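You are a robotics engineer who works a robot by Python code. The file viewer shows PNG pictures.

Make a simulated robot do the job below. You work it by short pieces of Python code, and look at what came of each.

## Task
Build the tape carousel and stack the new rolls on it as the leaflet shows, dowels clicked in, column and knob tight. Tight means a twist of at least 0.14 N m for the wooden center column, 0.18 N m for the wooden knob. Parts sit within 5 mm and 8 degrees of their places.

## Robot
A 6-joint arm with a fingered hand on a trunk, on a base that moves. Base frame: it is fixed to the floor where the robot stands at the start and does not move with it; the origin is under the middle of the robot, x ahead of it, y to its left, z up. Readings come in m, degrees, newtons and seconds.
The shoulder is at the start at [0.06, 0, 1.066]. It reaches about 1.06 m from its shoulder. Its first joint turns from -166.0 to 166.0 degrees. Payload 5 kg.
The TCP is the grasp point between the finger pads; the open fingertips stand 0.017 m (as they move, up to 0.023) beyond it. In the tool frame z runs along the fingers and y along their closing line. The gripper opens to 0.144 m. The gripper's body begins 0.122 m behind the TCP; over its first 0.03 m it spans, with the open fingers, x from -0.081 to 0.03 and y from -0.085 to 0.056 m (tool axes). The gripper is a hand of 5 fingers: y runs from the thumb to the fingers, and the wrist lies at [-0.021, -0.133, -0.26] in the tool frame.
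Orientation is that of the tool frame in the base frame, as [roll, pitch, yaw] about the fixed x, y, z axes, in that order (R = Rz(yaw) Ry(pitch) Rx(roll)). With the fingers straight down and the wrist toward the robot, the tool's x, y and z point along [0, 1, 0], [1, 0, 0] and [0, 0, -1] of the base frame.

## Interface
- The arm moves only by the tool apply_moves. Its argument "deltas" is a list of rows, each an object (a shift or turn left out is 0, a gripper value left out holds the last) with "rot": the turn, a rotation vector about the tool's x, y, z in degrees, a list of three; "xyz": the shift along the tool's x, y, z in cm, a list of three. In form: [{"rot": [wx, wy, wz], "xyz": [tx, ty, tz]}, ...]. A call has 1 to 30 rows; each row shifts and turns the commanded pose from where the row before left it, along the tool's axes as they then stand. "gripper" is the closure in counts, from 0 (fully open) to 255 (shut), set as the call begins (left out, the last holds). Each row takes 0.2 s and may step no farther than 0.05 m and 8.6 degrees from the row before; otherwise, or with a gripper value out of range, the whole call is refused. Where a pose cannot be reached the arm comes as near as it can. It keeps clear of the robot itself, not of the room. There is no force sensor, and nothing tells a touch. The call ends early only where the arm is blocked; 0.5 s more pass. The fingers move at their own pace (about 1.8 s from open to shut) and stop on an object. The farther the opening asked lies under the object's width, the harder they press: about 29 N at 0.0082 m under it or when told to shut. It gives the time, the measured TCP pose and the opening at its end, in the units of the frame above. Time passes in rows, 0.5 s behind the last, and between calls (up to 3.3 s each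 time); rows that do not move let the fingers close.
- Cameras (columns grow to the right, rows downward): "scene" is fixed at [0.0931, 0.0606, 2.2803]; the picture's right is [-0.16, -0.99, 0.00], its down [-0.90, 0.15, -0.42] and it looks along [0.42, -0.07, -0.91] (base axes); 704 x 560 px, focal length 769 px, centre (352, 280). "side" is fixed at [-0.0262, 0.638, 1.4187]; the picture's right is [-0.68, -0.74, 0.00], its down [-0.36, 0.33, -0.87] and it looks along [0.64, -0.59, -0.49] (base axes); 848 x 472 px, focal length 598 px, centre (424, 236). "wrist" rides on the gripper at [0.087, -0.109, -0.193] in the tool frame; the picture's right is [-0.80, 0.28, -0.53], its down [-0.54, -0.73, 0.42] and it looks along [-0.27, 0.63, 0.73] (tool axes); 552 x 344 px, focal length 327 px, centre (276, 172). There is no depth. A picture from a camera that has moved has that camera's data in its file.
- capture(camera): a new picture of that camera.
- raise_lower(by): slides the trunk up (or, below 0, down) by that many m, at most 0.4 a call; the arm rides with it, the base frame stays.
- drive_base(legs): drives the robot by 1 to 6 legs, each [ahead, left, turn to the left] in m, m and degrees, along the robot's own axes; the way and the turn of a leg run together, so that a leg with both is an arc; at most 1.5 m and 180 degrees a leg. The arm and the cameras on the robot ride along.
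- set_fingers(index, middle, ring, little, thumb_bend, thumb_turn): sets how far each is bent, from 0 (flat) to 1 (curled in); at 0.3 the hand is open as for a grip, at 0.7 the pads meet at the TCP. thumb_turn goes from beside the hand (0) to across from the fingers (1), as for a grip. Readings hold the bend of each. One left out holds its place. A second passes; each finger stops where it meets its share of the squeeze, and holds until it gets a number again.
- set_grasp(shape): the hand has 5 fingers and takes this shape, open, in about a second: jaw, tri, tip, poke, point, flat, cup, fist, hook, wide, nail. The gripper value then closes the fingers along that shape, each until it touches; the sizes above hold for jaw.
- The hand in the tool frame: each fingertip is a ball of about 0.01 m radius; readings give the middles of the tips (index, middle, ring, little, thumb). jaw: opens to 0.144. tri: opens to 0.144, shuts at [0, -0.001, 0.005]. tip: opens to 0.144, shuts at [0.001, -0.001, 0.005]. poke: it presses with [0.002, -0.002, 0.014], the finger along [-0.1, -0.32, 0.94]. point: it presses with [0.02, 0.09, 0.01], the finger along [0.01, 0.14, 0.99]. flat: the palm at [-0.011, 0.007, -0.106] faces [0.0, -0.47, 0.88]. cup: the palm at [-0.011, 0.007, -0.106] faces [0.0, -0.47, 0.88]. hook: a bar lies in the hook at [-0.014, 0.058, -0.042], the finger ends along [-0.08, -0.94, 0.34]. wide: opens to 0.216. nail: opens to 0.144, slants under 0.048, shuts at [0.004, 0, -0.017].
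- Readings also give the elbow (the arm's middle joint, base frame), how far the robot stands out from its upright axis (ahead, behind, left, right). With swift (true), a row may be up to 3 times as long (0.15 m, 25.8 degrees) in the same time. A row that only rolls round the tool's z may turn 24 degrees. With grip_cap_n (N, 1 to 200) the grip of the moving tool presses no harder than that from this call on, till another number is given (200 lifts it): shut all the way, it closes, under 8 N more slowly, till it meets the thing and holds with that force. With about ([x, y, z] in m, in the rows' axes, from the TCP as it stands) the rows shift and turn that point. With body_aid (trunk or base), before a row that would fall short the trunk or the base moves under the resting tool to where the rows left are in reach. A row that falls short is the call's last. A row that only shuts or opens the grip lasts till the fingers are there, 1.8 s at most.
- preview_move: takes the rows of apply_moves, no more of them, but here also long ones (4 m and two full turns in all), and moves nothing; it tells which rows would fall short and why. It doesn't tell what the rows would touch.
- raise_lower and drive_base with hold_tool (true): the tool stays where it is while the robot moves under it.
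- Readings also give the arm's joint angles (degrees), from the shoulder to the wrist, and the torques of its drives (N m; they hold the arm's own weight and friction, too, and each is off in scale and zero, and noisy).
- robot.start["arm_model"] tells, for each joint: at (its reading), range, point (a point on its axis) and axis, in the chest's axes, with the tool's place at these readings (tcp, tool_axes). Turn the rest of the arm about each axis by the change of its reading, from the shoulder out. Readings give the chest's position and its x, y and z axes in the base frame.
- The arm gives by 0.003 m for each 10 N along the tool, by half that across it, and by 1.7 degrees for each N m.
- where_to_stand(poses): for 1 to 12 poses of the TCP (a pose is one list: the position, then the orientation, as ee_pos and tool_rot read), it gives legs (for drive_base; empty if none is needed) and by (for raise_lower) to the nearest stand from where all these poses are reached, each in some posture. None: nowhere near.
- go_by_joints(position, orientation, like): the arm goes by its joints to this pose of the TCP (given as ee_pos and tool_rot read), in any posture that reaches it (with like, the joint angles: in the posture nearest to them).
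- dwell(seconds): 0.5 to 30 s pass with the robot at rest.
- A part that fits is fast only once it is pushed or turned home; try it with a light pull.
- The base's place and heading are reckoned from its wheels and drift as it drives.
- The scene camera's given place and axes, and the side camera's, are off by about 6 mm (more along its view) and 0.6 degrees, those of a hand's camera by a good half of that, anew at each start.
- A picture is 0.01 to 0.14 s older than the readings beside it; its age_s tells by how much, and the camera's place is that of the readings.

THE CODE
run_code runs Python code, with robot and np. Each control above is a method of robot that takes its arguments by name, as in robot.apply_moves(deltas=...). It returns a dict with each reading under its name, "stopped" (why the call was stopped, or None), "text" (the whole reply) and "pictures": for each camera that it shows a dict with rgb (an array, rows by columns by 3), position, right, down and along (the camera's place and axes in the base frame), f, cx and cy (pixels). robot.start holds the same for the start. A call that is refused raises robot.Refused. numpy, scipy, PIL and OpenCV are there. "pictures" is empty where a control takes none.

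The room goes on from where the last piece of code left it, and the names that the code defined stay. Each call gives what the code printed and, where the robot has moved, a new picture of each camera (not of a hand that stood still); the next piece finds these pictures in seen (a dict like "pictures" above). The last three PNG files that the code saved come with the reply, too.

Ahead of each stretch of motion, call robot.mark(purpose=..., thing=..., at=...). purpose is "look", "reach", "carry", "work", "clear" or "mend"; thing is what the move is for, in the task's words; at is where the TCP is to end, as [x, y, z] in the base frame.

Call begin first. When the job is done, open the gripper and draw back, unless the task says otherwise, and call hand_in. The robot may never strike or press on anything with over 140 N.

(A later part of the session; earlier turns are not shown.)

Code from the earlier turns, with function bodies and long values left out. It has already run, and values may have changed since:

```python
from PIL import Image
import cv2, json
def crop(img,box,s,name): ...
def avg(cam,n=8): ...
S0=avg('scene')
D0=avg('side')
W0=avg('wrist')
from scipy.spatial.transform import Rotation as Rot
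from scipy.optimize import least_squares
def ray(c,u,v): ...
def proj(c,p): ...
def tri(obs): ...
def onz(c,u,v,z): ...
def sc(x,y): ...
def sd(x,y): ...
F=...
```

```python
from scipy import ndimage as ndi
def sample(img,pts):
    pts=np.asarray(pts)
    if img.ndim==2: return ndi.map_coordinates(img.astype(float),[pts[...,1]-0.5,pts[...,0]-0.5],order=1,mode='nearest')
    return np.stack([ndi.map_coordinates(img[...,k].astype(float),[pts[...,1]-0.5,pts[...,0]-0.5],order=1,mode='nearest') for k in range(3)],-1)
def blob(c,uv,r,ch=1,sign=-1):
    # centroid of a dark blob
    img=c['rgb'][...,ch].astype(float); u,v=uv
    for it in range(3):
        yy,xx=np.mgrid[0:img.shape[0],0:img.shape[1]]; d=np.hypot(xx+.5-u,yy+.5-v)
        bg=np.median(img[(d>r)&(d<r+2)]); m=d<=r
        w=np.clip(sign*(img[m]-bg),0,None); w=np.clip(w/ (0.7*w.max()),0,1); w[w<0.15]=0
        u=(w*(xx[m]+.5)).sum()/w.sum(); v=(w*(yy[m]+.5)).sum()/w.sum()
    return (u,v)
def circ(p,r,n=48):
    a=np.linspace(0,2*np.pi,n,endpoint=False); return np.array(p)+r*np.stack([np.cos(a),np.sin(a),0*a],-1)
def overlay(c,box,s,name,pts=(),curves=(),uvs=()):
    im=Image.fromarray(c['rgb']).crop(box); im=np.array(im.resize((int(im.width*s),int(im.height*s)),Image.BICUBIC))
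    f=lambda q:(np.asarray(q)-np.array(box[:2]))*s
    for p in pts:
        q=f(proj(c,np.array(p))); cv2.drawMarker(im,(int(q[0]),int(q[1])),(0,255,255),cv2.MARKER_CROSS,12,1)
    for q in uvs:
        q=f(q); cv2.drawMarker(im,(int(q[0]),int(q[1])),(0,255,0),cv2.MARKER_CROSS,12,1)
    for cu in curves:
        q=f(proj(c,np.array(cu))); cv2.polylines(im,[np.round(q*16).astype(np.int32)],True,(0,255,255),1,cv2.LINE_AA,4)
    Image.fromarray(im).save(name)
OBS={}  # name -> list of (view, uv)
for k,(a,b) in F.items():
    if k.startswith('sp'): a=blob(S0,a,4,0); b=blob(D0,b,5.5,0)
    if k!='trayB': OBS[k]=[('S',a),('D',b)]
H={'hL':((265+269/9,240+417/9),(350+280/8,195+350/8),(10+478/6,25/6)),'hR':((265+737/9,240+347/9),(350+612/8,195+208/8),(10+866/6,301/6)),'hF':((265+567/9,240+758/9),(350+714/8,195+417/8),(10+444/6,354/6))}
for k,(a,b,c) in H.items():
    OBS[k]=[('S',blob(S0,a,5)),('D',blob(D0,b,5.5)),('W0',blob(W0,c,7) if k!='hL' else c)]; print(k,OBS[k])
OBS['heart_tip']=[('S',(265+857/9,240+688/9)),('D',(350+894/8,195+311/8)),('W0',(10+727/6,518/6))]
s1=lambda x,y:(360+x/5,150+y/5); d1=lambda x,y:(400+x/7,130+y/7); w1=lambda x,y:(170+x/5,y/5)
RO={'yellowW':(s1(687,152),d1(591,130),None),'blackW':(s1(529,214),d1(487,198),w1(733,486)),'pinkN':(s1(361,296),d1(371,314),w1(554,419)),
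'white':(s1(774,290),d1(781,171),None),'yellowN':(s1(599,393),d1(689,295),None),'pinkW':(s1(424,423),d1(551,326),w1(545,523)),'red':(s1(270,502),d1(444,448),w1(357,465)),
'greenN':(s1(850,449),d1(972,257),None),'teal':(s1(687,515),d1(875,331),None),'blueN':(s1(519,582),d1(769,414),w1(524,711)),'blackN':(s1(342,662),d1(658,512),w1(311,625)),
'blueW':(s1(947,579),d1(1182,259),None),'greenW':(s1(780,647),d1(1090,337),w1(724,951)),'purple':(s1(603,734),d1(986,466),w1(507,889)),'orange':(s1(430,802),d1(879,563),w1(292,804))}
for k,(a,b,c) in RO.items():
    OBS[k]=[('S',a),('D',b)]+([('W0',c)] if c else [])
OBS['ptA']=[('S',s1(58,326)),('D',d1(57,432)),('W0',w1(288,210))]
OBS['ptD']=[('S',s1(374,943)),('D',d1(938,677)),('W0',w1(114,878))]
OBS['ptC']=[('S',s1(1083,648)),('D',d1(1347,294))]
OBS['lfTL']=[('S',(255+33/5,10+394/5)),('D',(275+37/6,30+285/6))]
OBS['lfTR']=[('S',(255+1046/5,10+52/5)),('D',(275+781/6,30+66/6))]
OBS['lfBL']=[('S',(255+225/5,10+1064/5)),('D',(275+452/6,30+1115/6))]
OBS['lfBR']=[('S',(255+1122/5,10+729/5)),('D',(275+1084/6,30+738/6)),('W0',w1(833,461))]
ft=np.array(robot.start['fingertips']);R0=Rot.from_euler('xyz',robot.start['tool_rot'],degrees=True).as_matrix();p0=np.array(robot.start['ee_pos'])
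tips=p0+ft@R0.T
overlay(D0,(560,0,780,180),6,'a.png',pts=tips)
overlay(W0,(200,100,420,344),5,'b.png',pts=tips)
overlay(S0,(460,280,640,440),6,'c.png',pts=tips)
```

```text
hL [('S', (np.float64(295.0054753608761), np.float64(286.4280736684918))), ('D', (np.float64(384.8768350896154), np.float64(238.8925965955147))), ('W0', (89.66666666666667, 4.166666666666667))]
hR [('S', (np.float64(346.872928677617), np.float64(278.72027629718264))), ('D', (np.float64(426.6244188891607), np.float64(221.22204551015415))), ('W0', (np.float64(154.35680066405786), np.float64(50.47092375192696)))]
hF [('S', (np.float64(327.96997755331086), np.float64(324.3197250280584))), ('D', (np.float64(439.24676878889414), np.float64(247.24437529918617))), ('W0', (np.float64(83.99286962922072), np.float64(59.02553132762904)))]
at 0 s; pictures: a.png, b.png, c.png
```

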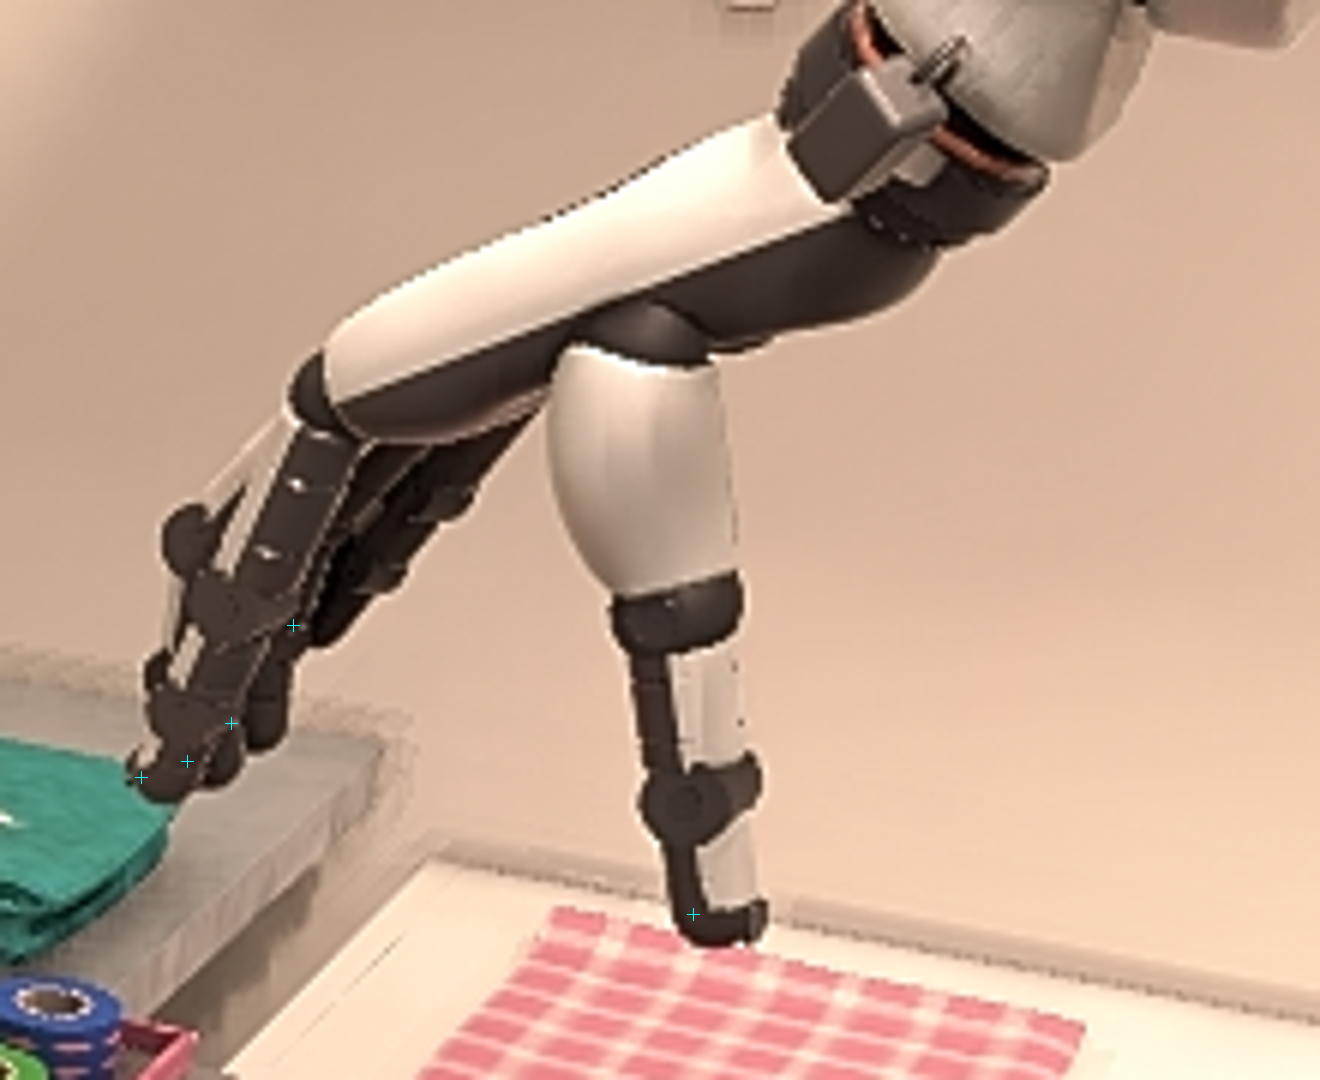

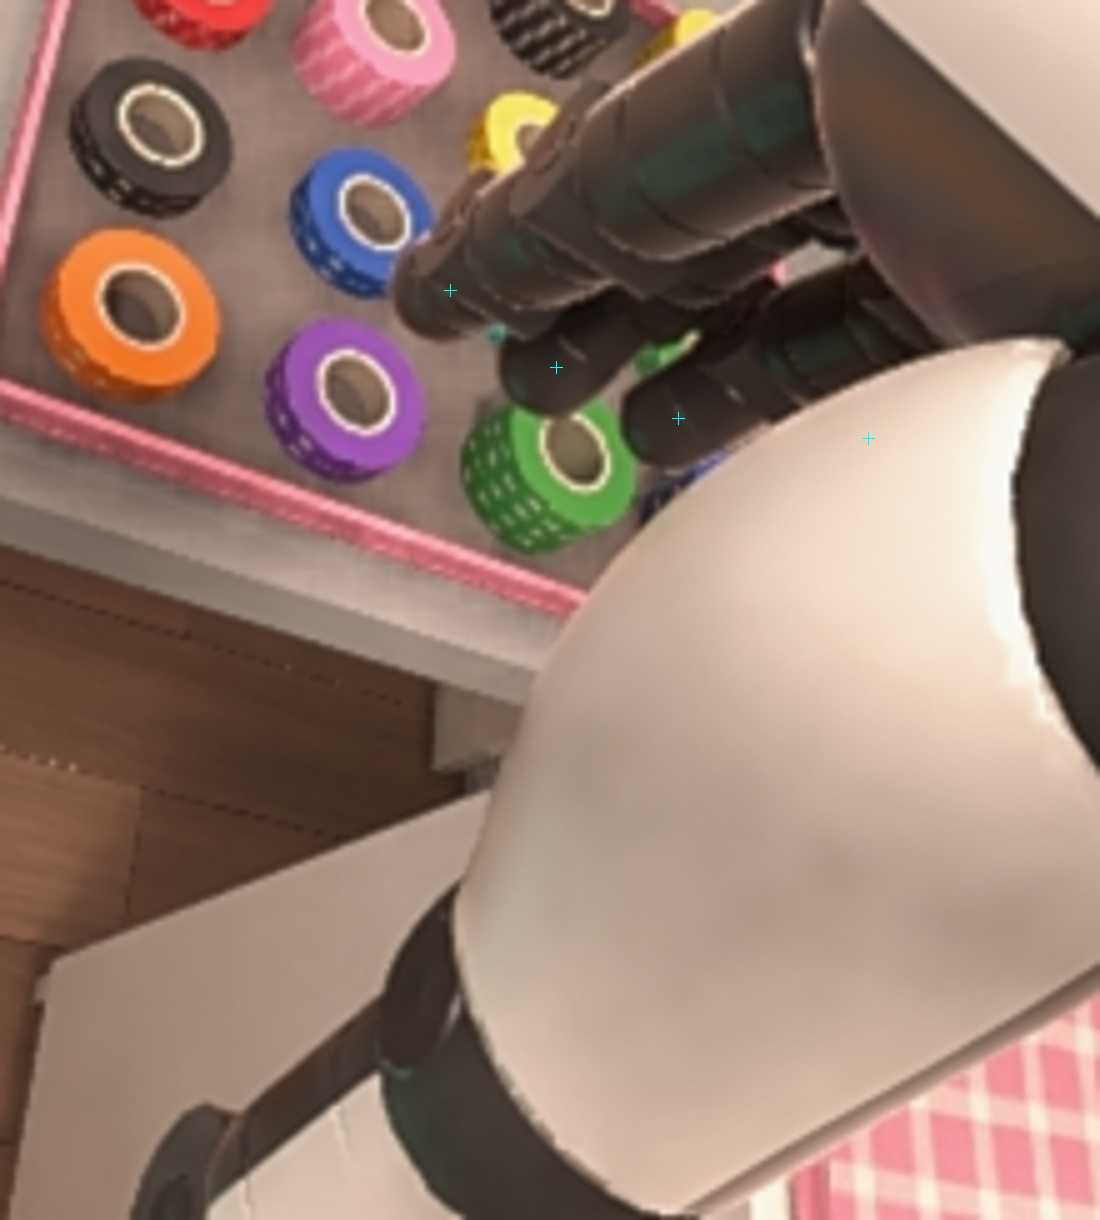

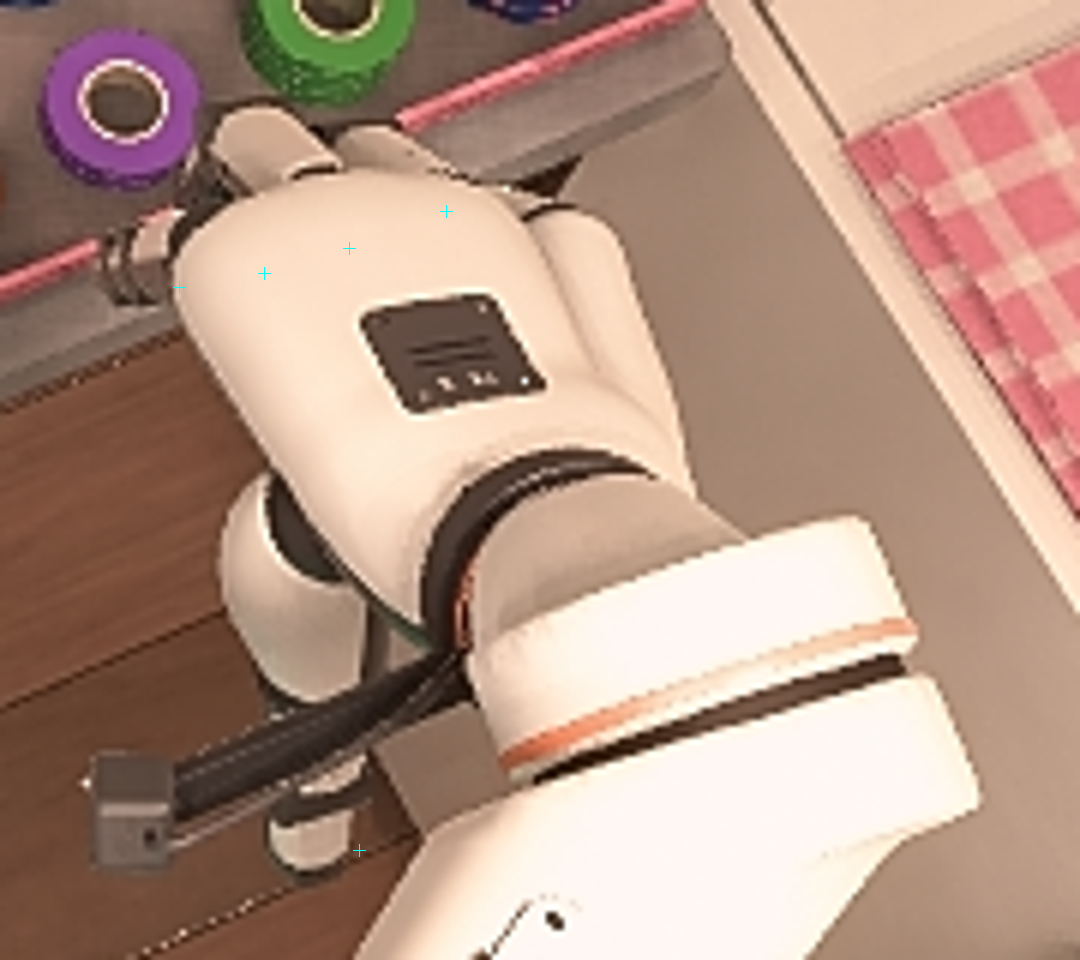

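```python
r=robot.capture(camera='wrist'); print({k:v for k,v in r.items() if k not in('pictures',)})
def camR(c): return np.stack([c['right'],c['down'],c['along']],1)
print('mount',R0.T@(W0['position']-p0),'\n',R0.T@camR(W0))
def ortho(M):
    u,s,vt=np.linalg.svd(M);return u@vt
MOUNT_R=ortho(R0.T@camR(W0)); MOUNT_p=np.array([0.087,-0.109,-0.193])
VIEWS={'S':S0,'D':D0,'W0':W0}
KNOWN=[('D',tips[4],(560+708/6,915/6),1.0),('D',tips[0],(560+162/6,772/6),1.0),('D',tips[1],(560+212/6,758/6),1.0),('D',tips[2],(560+258/6,722/6),1.0),('S',tips[4],(460+310/6,280+843/6),1.0),
('W0',tips[0],(200+442/5,100+288/5),1.5),('W0',tips[1],(200+552/5,100+367/5),1.5),('W0',tips[2],(200+672/5,100+420/5),1.5)]
GROUPS=[['hL','hR','hF','heart_tip'],['sp_c','sp1','sp2','sp3'],['d1top','d2top','d3top'],['trayA','trayC','trayD'],['ptA','ptC','ptD'],['lfTL','lfTR'],['lfBL','lfBR'],
['yellowW','blackW','white','pinkW','blueW','greenW'],['pinkN','yellowN','red','greenN','teal','blueN','blackN','purple','orange']]
def corr(c,x):
    d=dict(c);R=ortho(camR(c)); d['position']=np.array(c['position'])+R@x[:3]; R=R@Rot.from_rotvec(x[3:6]).as_matrix(); d['right'],d['down'],d['along']=R.T; return d
SIG={}
def BA(verbose=True):
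    names=list(OBS); wv=[v for v in VIEWS if v.startswith('W')]
    X0=[tri([(VIEWS[v],uv) for v,uv in OBS[n]])[0] for n in names]
    nc=18+6*len(wv)
    def cams(x):
        C={'S':corr(S0,x[:6]),'D':corr(D0,x[6:12])}
        for i,v in enumerate(wv): C[v]=corr(VIEWS[v],x[12:18]+x[18+6*i:24+6*i])
        return C
    def res(x):
        C=cams(x);X=x[nc:].reshape(-1,3);r=[]
        for n,p in zip(names,X):
            for v,uv in OBS[n]: r+=list((proj(C[v],p)-uv)/SIG.get(n,0.3))
        for v,p,uv,s in KNOWN: r+=list((proj(C[v],p)-uv)/s)
        for g in GROUPS:
            z=np.array([X[names.index(n),2] for n in g if n in names]); r+=list((z-z.mean())/0.0004)
        s=np.array([.005,.005,.008]+[np.radians(.5)]*3)
        r+=list(x[:6]/s)+list(x[6:12]/s)+list(x[12:18]/(s*0.55))
        for i in range(len(wv)): r+=list(x[18+6*i:24+6*i]/np.array([.0005]*3+[np.radians(.1)]*3))
        return np.array(r)
    o=least_squares(res,np.concatenate([np.zeros(nc),np.ravel(X0)]),loss='soft_l1',f_scale=2,x_scale=0.001)
    x=o.x;C=cams(x);X=dict(zip(names,x[nc:].reshape(-1,3)))
    cov=np.linalg.inv(o.jac.T@o.jac);sdv=np.sqrt(np.diag(cov))
    if verbose:
        for i,n in enumerate(['S','D','W']): print(n,np.round(x[6*i:6*i+3]*1000,1),np.round(np.degrees(x[6*i+3:6*i+6]),2))
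        for j,n in enumerate(names): print(n,np.round(X[n],4),np.round(sdv[nc+3*j:nc+3*j+3]*1000,1),' '.join(f'{v}:{np.round(proj(C[v],X[n])-uv,1)}' for v,uv in OBS[n]))
        for v,p,uv,s in KNOWN: print(v,np.round(proj(C[v],p)-uv,1),end=' ')
    return x,C,X
for n in ['d1top','d2top','d3top','coltop','knob','trayA','trayC','trayD','ptA','ptC','ptD','lfTL','lfTR','lfBL','lfBR','heart_tip']: SIG[n]=0.6
xc,C,X=BA()
```

```text
{'stopped': None, 'text': 'taken', 'taken': ''}
mount [ 0.08923636 -0.1101     -0.19264455] 
 [[-0.79516678 -0.54313518 -0.26927874]
 [ 0.2845     -0.7265      0.6254    ]
 [-0.53538864  0.42075269  0.73243114]]
S [ 1.1 -0.7  8.6] [-0.3   0.63 -0.16]
D [-0.7  2.4 -7.2] [ 0.09 -0.43  0.11]
W [ 1.5 -0.6  1.4] [-0.1  -0.04 -0.  ]
d1top [0.6655 0.4578 1.0059] [3.1 3.5 1.9] S:[-0.7 -0.4] D:[0.5 0.2]
d2top [0.6855 0.3906 1.0059] [3.  3.2 1.9] S:[-0.4 -0.2] D:[0.3 0. ]
d3top [0.7053 0.3239 1.0059] [2.9 2.9 1.9] S:[-0.3 -0.3] D:[0.3 0.2]
coltop [0.7292 0.2516 0.9987] [2.9 2.7 2.1] S:[0.3 0.2] D:[-0.3 -0.1]
sp_c [0.5463 0.3808 0.8883] [2.5 3.1 2.1] S:[0.1 0.1] D:[-0.1 -0.1]
sp1 [0.5602 0.439  0.8883] [2.7 3.3 2.2] S:[0. 0.] D:[-0.  0.]
sp2 [0.5899 0.3396 0.8883] [2.5 2.9 2.1] S:[0.1 0.1] D:[-0.1 -0.1]
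sp3 [0.4887 0.3635 0.8884] [2.4 3.  2.1] S:[0.1 0. ] D:[-0.1  0. ]
knob [0.5017 0.2187 0.8989] [2.3 2.4 2.4] S:[-0.1 -0.1] D:[0.1 0. ]
trayA [0.6929 0.521  0.8755] [3.5 3.9 2.3] S:[-0.  -0.1] D:[0. 0.]
trayC [0.4994 0.1328 0.8754] [2.  2.2 2.3] S:[-0.1  0.1] D:[ 0.  -0.2]
trayD [0.4074 0.4354 0.8755] [2.6 3.3 2.3] S:[0.2 0. ] D:[-0.1  0.1]
hL [0.7285 0.054  0.8821] [2.4 1.9 1.9] S:[-0.1 -0. ] D:[0.  0.1] W0:[0. 0.]
hR [ 0.7288 -0.0503  0.8819] [2.3 1.6 1.9] S:[0.  0.1] D:[ 0.  -0.1] W0:[-0.  -0.1]
hF [0.6387 0.0015 0.882 ] [1.9 1.6 1.9] S:[-0. -0.] D:[0. 0.] W0:[-0.  0.]
heart_tip [ 0.6451 -0.0629  0.8821] [2.  1.5 1.9] S:[-0.1 -0. ] D:[0.2 0.3] W0:[ 0.1 -0.2]
yellowW [ 0.8985 -0.3981  0.8939] [3.1 2.2 2. ] S:[ 0.1 -0. ] D:[-0.1  0.1]
blackW [ 0.8792 -0.3259  0.8938] [3.  2.  1.9] S:[0.2 0.1] D:[0.  0.1] W0:[-0.  -0.2]
pinkN [ 0.8597 -0.2513  0.8795] [2.8 1.8 1.9] S:[-0.1 -0. ] D:[-0.2 -0. ] W0:[-0.   0.3]
white [ 0.828  -0.4176  0.8938] [2.8 2.2 1.9] S:[-0. -0.] D:[ 0. -0.]
yellowN [ 0.7994 -0.3391  0.8794] [2.6 1.9 1.9] S:[0. 0.] D:[-0.  0.]
pinkW [ 0.7896 -0.2617  0.8939] [2.5 1.7 1.9] S:[0.2 0. ] D:[-0.   0.2] W0:[-0.  -0.1]
red [ 0.7712 -0.1955  0.8793] [2.4 1.6 1.9] S:[0.2 0. ] D:[-0. -0.] W0:[-0.1 -0.1]
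greenN [ 0.7578 -0.4347  0.8792] [2.4 2.1 1.9] S:[-0.   0.1] D:[-0.  -0.3]
teal [ 0.739  -0.3613  0.8793] [2.3 1.9 1.9] S:[-0.1 -0. ] D:[ 0.1 -0.1]
blueN [ 0.7203 -0.287   0.8794] [2.1 1.6 1.9] S:[-0.1 -0. ] D:[ 0.  -0.1] W0:[0.  0.1]
blackN [ 0.6966 -0.2095  0.8794] [2.  1.4 1.9] S:[-0.  0.] D:[0.  0.1] W0:[ 0.  -0.1]
blueW [ 0.688  -0.453   0.8938] [2.1 2.1 1.9] S:[0. 0.] D:[-0.1 -0. ]
greenW [ 0.6694 -0.3794  0.8938] [2.  1.8 1.9] S:[-0.   0.1] D:[0.1 0. ] W0:[ 0.1 -0.2]
purple [ 0.6504 -0.3051  0.8795] [1.8 1.5 1.9] S:[-0.1 -0.3] D:[0.1 0.1] W0:[-0.   0.2]
orange [ 0.6318 -0.2314  0.8793] [1.7 1.3 1.9] S:[0.  0.2] D:[-0.2 -0.1] W0:[0.  0.1]
ptA [ 0.869  -0.125   0.8739] [3.1 1.9 2.1] S:[ 0.  -0.3] D:[ 0.3 -0.1] W0:[-0.3 -0.1]
ptD [ 0.5806 -0.198   0.8739] [1.7 1.4 2.1] S:[-0.4 -0.3] D:[0.8 0.1] W0:[ 0.1 -0.2]
ptC [ 0.6583 -0.5066  0.874 ] [2.3 2.5 2.1] S:[ 0.2 -0.1] D:[-0.1  0.5]
lfTL [1.025  0.063  1.1253] [3.9 2.6 1.9] S:[0. 0.] D:[-0. -0.]
lfTR [ 1.1287 -0.345   1.1253] [4.4 2.8 2. ] S:[0.1 0.1] D:[-0.2 -0.1]
lfBL [0.8789 0.0243 0.8636] [3.4 2.3 2.5] S:[0.1 0.2] D:[-0.1 -0.2]
lfBR [ 0.9837 -0.3834  0.8637] [3.9 2.7 2.5] S:[-0.4 -0.1] D:[-0.3 -0.4] W0:[-0.  1.]
D [ 1.2 -0.7] D [0.4 0.6] D [-0.3  0.3] D [-0.6 -0. ] S [-0.6 -1.3] W0 [0.2 0.6] W0 [-0.4  0.1] W0 [ 0.2 -0.1]
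at 0 s; pictures: none, as the robot has not moved
```

```python
SC,DC=C['S'],C['D']
ctr=(X['hL']+X['hR']+X['hF'])/3;print(ctr)
def cyl(p,r,z0,z1,c):
    p=np.array([p[0],p[1],0.]);v=p-np.array(c['position']);v[2]=0;v/=np.linalg.norm(v);n=np.array([-v[1],v[0],0]);Z=np.array([0,0,1.])
    return [circ(p+Z*z0,r),circ(p+Z*z1,r),[p+n*r+Z*z0,p+n*r+Z*z1],[p-n*r+Z*z0,p-n*r+Z*z1]]
cu=cyl(X['coltop'],0.012,0.864,0.985,DC)+cyl(X['coltop'],0.003,0.985,1.001,DC)+cyl(X['d3top'],0.0105,0.878,0.99,DC)+cyl(X['d3top'],0.004,0.994,1.007,DC)
overlay(DC,(230,205,320,315),11,'a.png',curves=cu)
cu=cyl(X['knob'],0.016,0.886,0.899,DC)+cyl(X['knob'],0.01,0.864,0.886,DC)
overlay(DC,(370,308,420,355),20,'b.png',curves=cu)
cu=cyl(ctr,0.1,0.868,0.882,DC)+cyl(ctr,0.003,0.882,0.896,DC)+[circ(X[k],0.0048) for k in('hL','hR','hF')]+cyl(X['orange'],0.025,0.8643,0.8793,DC)+[circ(X['orange'],0.012)]
overlay(DC,(355,195,545,280),8,'c.png',curves=cu)
```

```text
[0.69867405 0.00174198 0.88203948]
at 0 s; pictures: a.png, b.png, c.png
```

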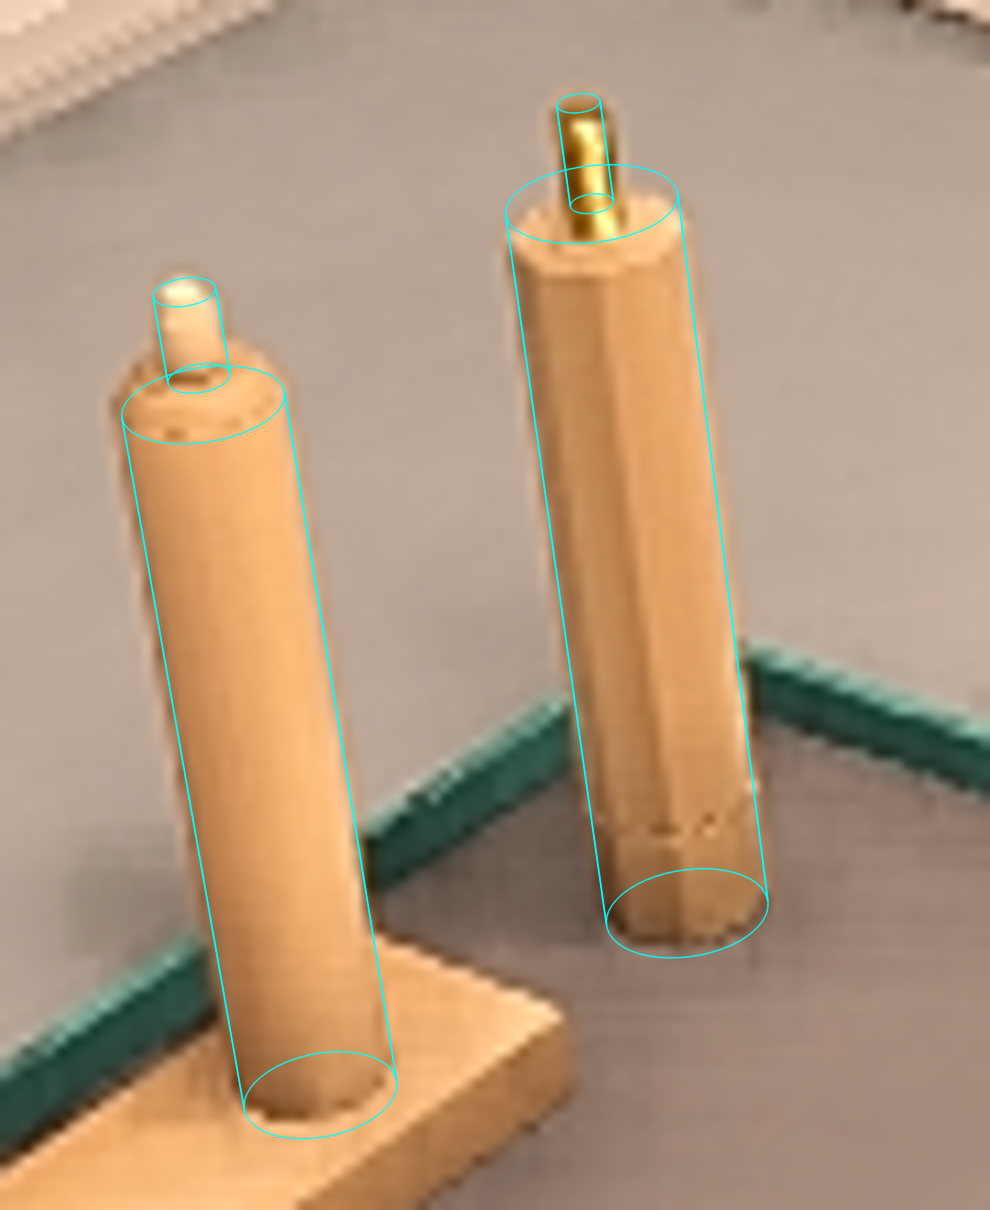

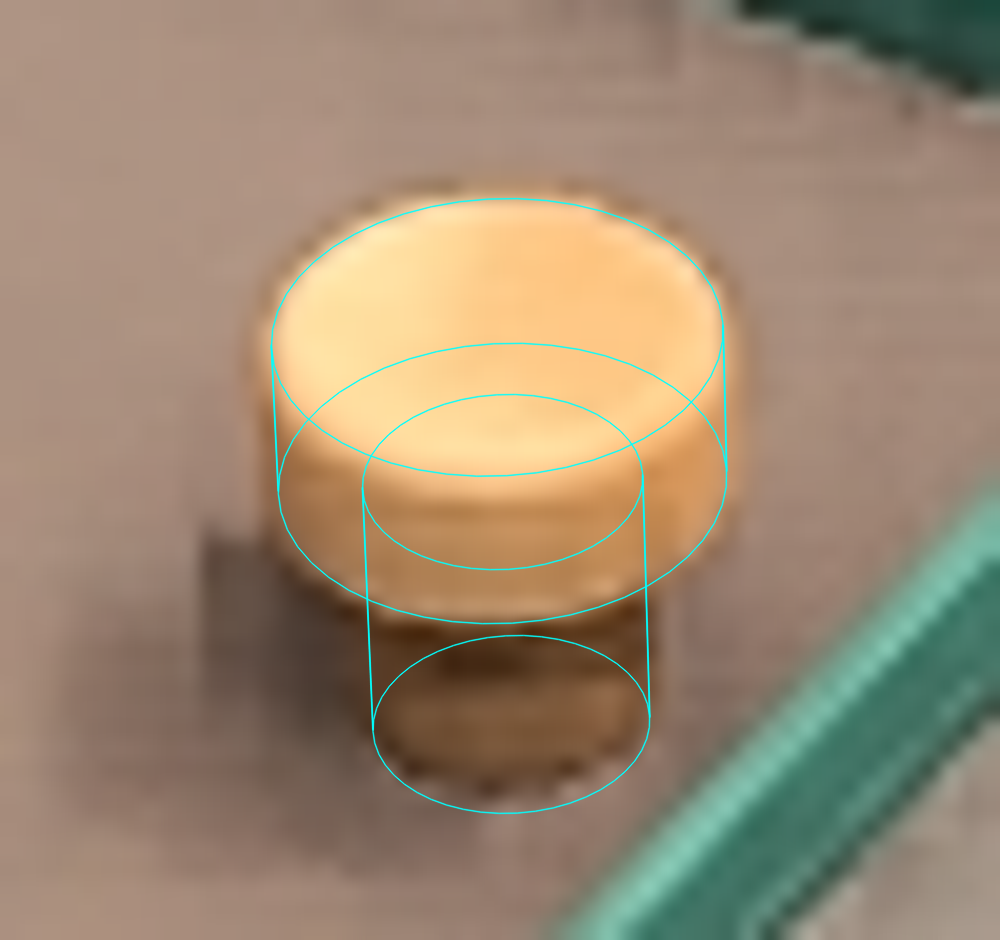

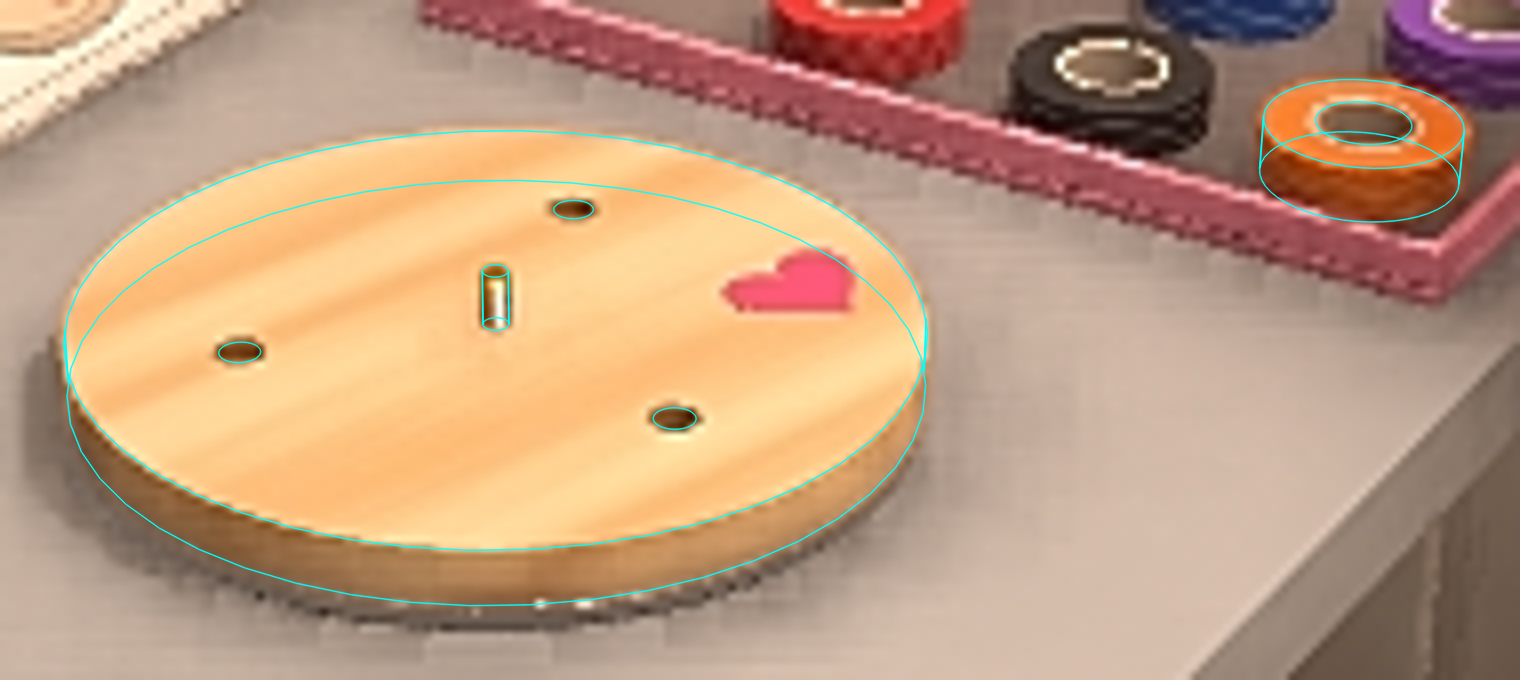

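```python
AM=robot.start['arm_model']; q0=np.array(AM['at']); AP=np.array(AM['point']); AA=np.array(AM['axis']); CH=np.array(robot.start['chest position'])
T0=np.eye(4);T0[:3,:3]=ortho(np.array(AM['tool_axes']).T);T0[:3,3]=AM['tcp']
JI=[0,1,3,4,5,6]; RNG=np.array(AM['range'])
def fk(q,chz=None,pts=False):
    T=np.eye(4);PP=[]
    for i in JI:
        PP.append(T[:3,:3]@AP[i]+T[:3,3])
        R=Rot.from_rotvec(AA[i]/np.linalg.norm(AA[i])*np.radians(q[i]-q0[i])).as_matrix();M=np.eye(4);M[:3,:3]=R;M[:3,3]=AP[i]-R@AP[i];T=T@M
    T=T@T0; ch=CH.copy()
    if chz is not None: ch[2]=chz
    if pts: return np.array(PP)+ch
    return T[:3,3]+ch,T[:3,:3]
def ik(p,R,q,chz=None):
    def f(x):
        qq=np.array(q,float);qq[JI]=x;a,B=fk(qq,chz);return np.r_[a-p,0.2*Rot.from_matrix(B@R.T).as_rotvec()]
    o=least_squares(f,np.array(q,float)[JI]);qq=np.array(q,float);qq[JI]=o.x;return qq,np.linalg.norm(o.fun)
RD=np.array([[0,1,0],[1,0,0],[0,0,-1.]])
def Rz(a): return Rot.from_euler('z',a,degrees=True).as_matrix()
def down(yaw): return Rz(yaw)@RD
np.set_printoptions(suppress=True,linewidth=160)
for nm,p in [('ctr',ctr+[0,0,.09]),('col',np.r_[X['coltop'][:2],0.96])]:
    qs,_=ik(p,down(0),q0)
    for sg in(1,-1):
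        q=qs
        for y in range(0,200,20):
            q,e=ik(p,down(sg*y),q);print(nm,sg*y,np.round(q),round(e,4))
```

```text
ctr 0 [  2.  15.   0. 104.  -4.  28. -12.] 0.0
ctr 20 [  7.  18.   0. 101.  22.  37. -59.] 0.0
ctr 40 [ 10.  23.   0.  93.  26.  54. -89.] 0.0
ctr 60 [  12.   30.    0.   83.   21.   72. -110.] 0.0
ctr 80 [  12.   38.    0.   70.   11.   92. -130.] 0.0
ctr 100 [  10.   47.    0.   55.   -3.  113. -150.] 0.0
ctr 120 [   8.   57.    0.   37.  -23.  138. -177.] 0.0
ctr 140 [   5.   65.    0.   23.  -66.  180. -228.] 0.0071
ctr 160 [   2.   62.    0.   29.  -77.  180. -248.] 0.0195
ctr 180 [  -2.   60.    0.   32.  -89.  180. -268.] 0.0223
ctr 0 [  2.  15.   0. 104.  -4.  28. -12.] 0.0
ctr -20 [ -3.  15.   0. 104. -37.  34.  36.] 0.0
ctr -40 [ -8.  18.   0. 100. -54.  50.  61.] 0.0
ctr -60 [-11.  24.   0.  92. -61.  69.  73.] 0.0
ctr -80 [-12.  31.   0.  82. -64.  88.  80.] 0.0
ctr -100 [-12.  39.   0.  69. -68. 108.  83.] 0.0
ctr -120 [-10.  48.   0.  54. -75. 129.  83.] 0.0
ctr -140 [ -8.  59.   0.  35. -94. 162.  71.] 0.0
ctr -160 [  -5.   60.    0.   32. -101.  180.   72.] 0.0144
ctr -180 [ -2.  60.   0.  32. -89. 180.  92.] 0.0223
col 0 [-23.  27.   0.  89. -36.  37.  32.] 0.0
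col 20 [-19.  27.   0.  89.  -6.  31. -11.] 0.0
col 40 [-14.  30.   0.  85.  17.  40. -54.] 0.0
col 60 [-11.  35.   0.  76.  22.  57. -84.] 0.0
col 80 [ -10.   44.    0.   63.   17.   77. -106.] 0.0
col 100 [ -10.   55.    0.   43.    6.  101. -126.] 0.0
col 120 [ -11.   72.    0.   12.  -12.  131. -150.] 0.0092
col 140 [ -13.   72.    0.   12.  -23.  142. -174.] 0.0317
col 160 [ -15.   71.    0.   12.  -40.  153. -202.] 0.0488
col 180 [ -19.   71.    0.   12.  -63.  167. -234.] 0.0584
col 0 [-23.  27.   0.  89. -36.  37.  32.] 0.0
col -20 [-27.  30.   0.  84. -52.  53.  55.] 0.0
col -40 [-30.  36.   0.  74. -60.  73.  67.] 0.0
col -60 [-31.  45.   0.  60. -66.  94.  72.] 0.0
col -80 [-31.  57.   0.  39. -76. 121.  70.] 0.0
col -100 [-30.  72.   0.  12. -97. 154.  55.] 0.0127
col -120 [ -28.   72.    0.   12. -101.  168.   62.] 0.0346
col -140 [ -25.   70.    0.   13. -102.  180.   70.] 0.0508
col -160 [-22.  70.   0.  13. -89. 180.  92.] 0.0592
col -180 [-19.  71.   0.  12. -89. 193. 100.] 0.0585
at 0 s; pictures: none, as the robot has not moved
```

```python
from scipy.spatial.transform import Slerp
from scipy.interpolate import PchipInterpolator
CMD={'p':np.array([0.441,-0.2523,1.080]),'R':down(0)}
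LOG=[]
def pose_of(r): return np.array(r['ee_pos']),Rot.from_euler('xyz',r['tool_rot'],degrees=True).as_matrix()
def plan(wps,v=0.04,w=7.5,blend=0.03,start=None,nmin=2):
    p,R=start if start else (CMD['p'],CMD['R'])
    Ps=[np.array(p,float)];Rs=[R]
    for a,b in wps:
        Ps.append(np.array(a,float));Rs.append(Rs[-1] if b is None else b)
    dp=[];dR=[]
    for i in range(len(Ps)-1):
        L=np.linalg.norm(Ps[i+1]-Ps[i]);rv=Rot.from_matrix(Rs[i].T@Rs[i+1]).as_rotvec()
        n=max(2,int(np.ceil(max(L/0.001,np.degrees(np.linalg.norm(rv))/0.2))))
        for t in np.arange(n)/n: dp.append(Ps[i]+t*(Ps[i+1]-Ps[i]));dR.append(Rot.from_matrix(Rs[i])*Rot.from_rotvec(rv*t))
    dp.append(Ps[-1]);dR.append(Rot.from_matrix(Rs[-1]))
    dp=np.array(dp);dq=np.array([r.as_quat() for r in dR])
    for i in range(1,len(dq)):
        if dq[i]@dq[i-1]<0:dq[i]*=-1
    k=int(blend/0.001)
    if len(Ps)>2 and k>1:
        Z=np.c_[dp,dq];Z=np.r_[np.repeat(Z[:1],k,0),Z,np.repeat(Z[-1:],k,0)];Z=ndi.uniform_filter1d(Z,2*k+1,axis=0,mode='nearest');dp=Z[:,:3];dq=Z[:,3:]/np.linalg.norm(Z[:,3:],axis=1)[:,None]
    RR=Rot.from_quat(dq);ds=np.maximum(np.linalg.norm(np.diff(dp,axis=0),axis=1)/v,np.degrees((RR[:-1].inv()*RR[1:]).magnitude())/w)+1e-9
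    s=np.r_[0,np.cumsum(ds)];S=s[-1]
    n=max(nmin,int(np.ceil(S+(1.5 if S>2 else 0.5))))
    while True:
        sp=np.minimum(1,np.minimum(np.arange(n)+1,n-np.arange(n))/2.5);st=sp/sp.sum()*S
        if st.max()<=1.02:break
        n+=1
    ss=np.minimum(np.cumsum(st),S);sl=Slerp(s,RR)
    out=[(np.array([np.interp(t,s,dp[:,j]) for j in range(3)]),sl(t).as_matrix()) for t in ss];out[-1]=(Ps[-1],Rs[-1])
    return out
def rows_of(poses,start=None):
    p,R=start if start else (CMD['p'],CMD['R']);rows=[]
    for a,B in poses:
        rows.append({'xyz':[float(x) for x in np.round(R.T@(a-p)*100,4)],'rot':[float(x) for x in np.round(np.degrees(Rot.from_matrix(R.T@B).as_rotvec()),4)]});p,R=a,B
    return rows
def show(r):
    p,R=pose_of(r);e=np.degrees(Rot.from_matrix(R@CMD['R'].T).as_rotvec())
    print('t',r['time_s'],'pos',p,'err mm',np.round((p-CMD['p'])*1000,1),'rot err',np.round(e,2),'gap',r['finger_gap'],'stopped',r['stopped'],'q',r['joint angles'],'tq',r['joint torques'])
def run(poses,quiet=False,**kw):
    global last
    for i in range(0,len(poses),30):
        ch=poses[i:i+30]
        r=robot.apply_moves(deltas=rows_of(ch),**kw);CMD['p'],CMD['R']=np.array(ch[-1][0]),ch[-1][1];last=r
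        LOG.append((CMD['p'].copy(),CMD['R'].copy(),{k:v for k,v in r.items() if k!='pictures'}))
        if r['stopped']: print(r['text']);break
    if not quiet: show(r)
    return r
def go(wps,v=0.04,w=7.5,blend=0.03,nmin=2,**kw): return run(plan(wps,v,w,blend,nmin=nmin),**kw)
def hold(n=1,**kw): return run([(CMD['p'],CMD['R'])]*n,**kw)
def G(gap): return int(round(255*(1-gap/0.144)))
colp=X['coltop'].copy()
ps=plan([([0.62,0.0,1.08],down(15))])
print(len(ps),robot.preview_move(deltas=rows_of(ps))['text'])
robot.mark(purpose='reach',thing='wooden center column',at=[0.729,0.252,0.955])
r=robot.set_grasp(shape='tri');print(r['text'])
r=run(ps,gripper=G(0.065));print(r['text'])
```

```text
10 every row is in reach
fingertips at the last pose, as now bent (base frame): [[0.696, 0.029, 1.075], [0.703, 0.005, 1.074], [0.71, -0.017, 1.08], [0.713, -0.039, 1.106], [0.54, -0.022, 1.077]]
time_s: 0.9
ee_pos: [0.4413, -0.253, 1.079]
tool_rot: [-180.0, -0.1, 89.9]
finger_gap: 0.142
shape: tri
bend: [0.31, 0.3, 0.94, 0.92, 0.31, 0.97]
fingertips: [[0.0125, 0.0805, 0.0048], [-0.0131, 0.082, 0.0067], [-0.0362, -0.0099, -0.076], [-0.0525, -0.0133, -0.0793], [0.0001, -0.0833, 0.0031]]
joint angles: [47.8, -12.1, 0.0, 118.7, 18.1, 60.7, -80.6]
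joint torques: [1.34, -13.24, 1.67, -16.82, 1.99, -0.29, 0.25]
elbow: [0.0335, 0.0246, 1.4193]
trunk travel left (down, up): [-0.475, 0.115]
robot x, y, heading: [-0.0022, 0.0015, 0.2]
stands out: [0.549, 0.319, 0.319, 0.341]
chest position: [0.0002, 0.0006, 1.0661]
chest axes: [[1.0, 0.0, -0.0002], [0.0, 1.0, 0.0001], [0.0002, -0.0001, 1.0]]
t 4.0 pos [ 0.6199 -0.0005  1.0815] err mm [-0.1 -0.5  1.5] rot err [-0.15  0.17 -0.3 ] gap 0.0638 stopped None q [7.1, -0.7, 0.0, 107.0, 7.6, 47.3, -45.7] tq [1.91, -18.57, 1.61, -17.7, 1.25, -1.24, 0.31]
time_s: 4.0
ee_pos: [0.6199, -0.0005, 1.0815]
tool_rot: [-179.8, 0.1, 104.7]
finger_gap: 0.0638
shape: tri
bend: [0.52, 0.52, 0.95, 0.96, 0.52, 1.0]
fingertips: [[0.0119, 0.0413, 0.0063], [-0.0131, 0.0431, 0.0076], [-0.0351, -0.0097, -0.0785], [-0.0526, -0.0114, -0.0885], [0.0007, -0.0443, 0.0052]]
joint angles: [7.1, -0.7, 0.0, 107.0, 7.6, 47.3, -45.7]
joint torques: [1.91, -18.57, 1.61, -17.7, 1.25, -1.24, 0.31]
elbow: [0.0949, -0.0039, 1.4184]
joints allow a turn about the tool's z of: [150.0, -100.0]
trunk travel left (down, up): [-0.475, 0.115]
robot x, y, heading: [-0.0022, 0.0015, 0.2]
stands out: [0.716, 0.319, 0.319, 0.319]
chest position: [0.0011, 0.0009, 1.0665]
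chest axes: [[1.0, 0.0, -0.0008], [0.0, 1.0, -0.0003], [0.0008, 0.0003, 1.0]]
at 4 s; pictures: scene, wrist, side
```

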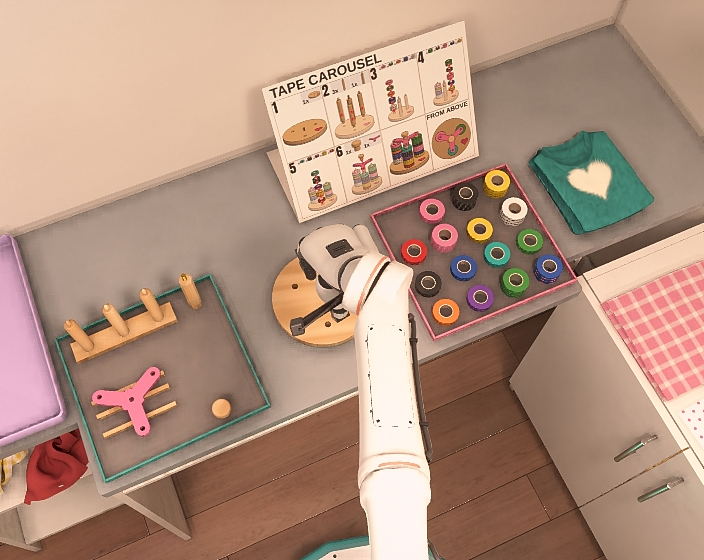

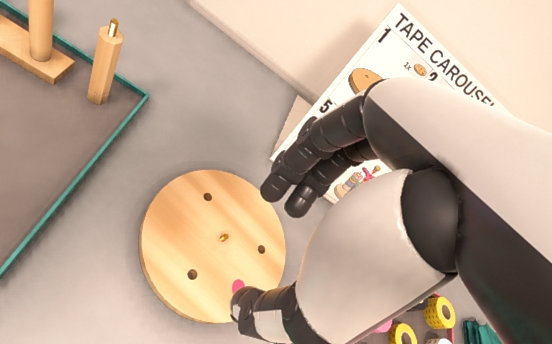

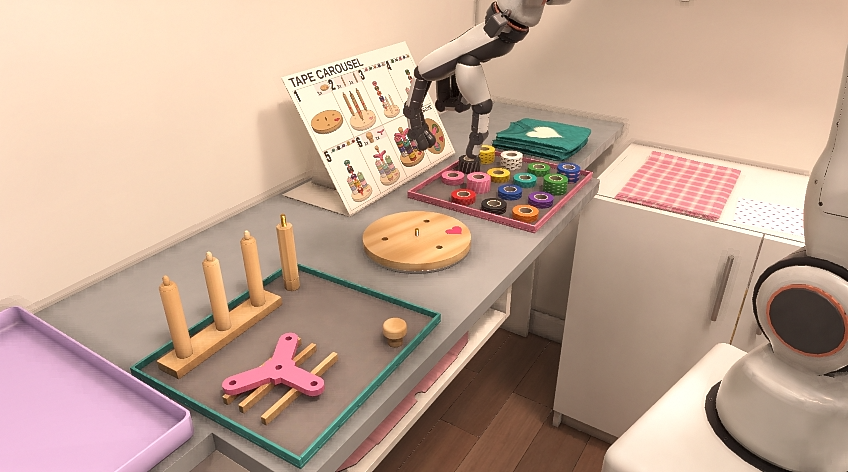

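```python
W1=avg('wrist',6);D1=avg('side',3);p1,R1=pose_of(last)
print('mount',R1.T@(W1['position']-p1),'\n',R1.T@camR(W1), np.degrees(Rot.from_matrix(MOUNT_R.T@ortho(R1.T@camR(W1))).as_rotvec()))
print('mount cmd',CMD['R'].T@(W1['position']-CMD['p']))
print(W1['position'],last['pictures']['wrist']['position'])
W1c=corr(W1,xc[12:18])
overlay(W1c,(130,160,300,330),6,'a.png',pts=[X[k] for k in('hL','hR','hF','heart_tip')]+list(p1+np.array(last['fingertips'])@R1.T))
overlay(W1c,(0,0,160,120),8,'b.png',pts=[X['coltop']],curves=cyl(X['coltop'],0.013,0.865,0.9805,W1c))
overlay(corr(D1,xc[6:12]),(390,30,520,180),7,'c.png',pts=list(p1+np.array(last['fingertips'])@R1.T))
```

```text
mount [ 0.08710527 -0.10975518 -0.19287038] 
 [[-0.79512181 -0.54423713 -0.26757554]
 [ 0.28499113 -0.72468847  0.62738433]
 [-0.53531113  0.42258272  0.7312826 ]] [ 0.16100702 -0.01509241 -0.02178749]
mount cmd [ 0.08755529 -0.10884793 -0.1946    ]
Traceback (most recent call last):
  File "code10", line 5, in <module>
    print(W1['position'],last['pictures']['wrist']['position'])
                         ~~~~~~~~~~~~~~~~^^^^^^^^^
KeyError: 'wrist'
at 4 s; pictures: none, as the robot has not moved
```

```python
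print(last['pictures'].keys(), seen['wrist']['position'],W1['position'])
W1c=corr(W1,xc[12:18])
overlay(W1c,(130,160,300,330),6,'a.png',pts=[X[k] for k in('hL','hR','hF','heart_tip')]+list(p1+np.array(last['fingertips'])@R1.T))
overlay(W1c,(0,0,160,120),8,'b.png',pts=[X['coltop']],curves=cyl(X['coltop'],0.013,0.865,0.9805,W1c))
overlay(corr(D1,xc[6:12]),(390,30,520,180),7,'c.png',pts=list(p1+np.array(last['fingertips'])@R1.T))
```

```text
dict_keys([]) [0.4922 0.0564 1.2746] [0.4922 0.0564 1.2746]
at 4 s; pictures: a.png, b.png, c.png
```

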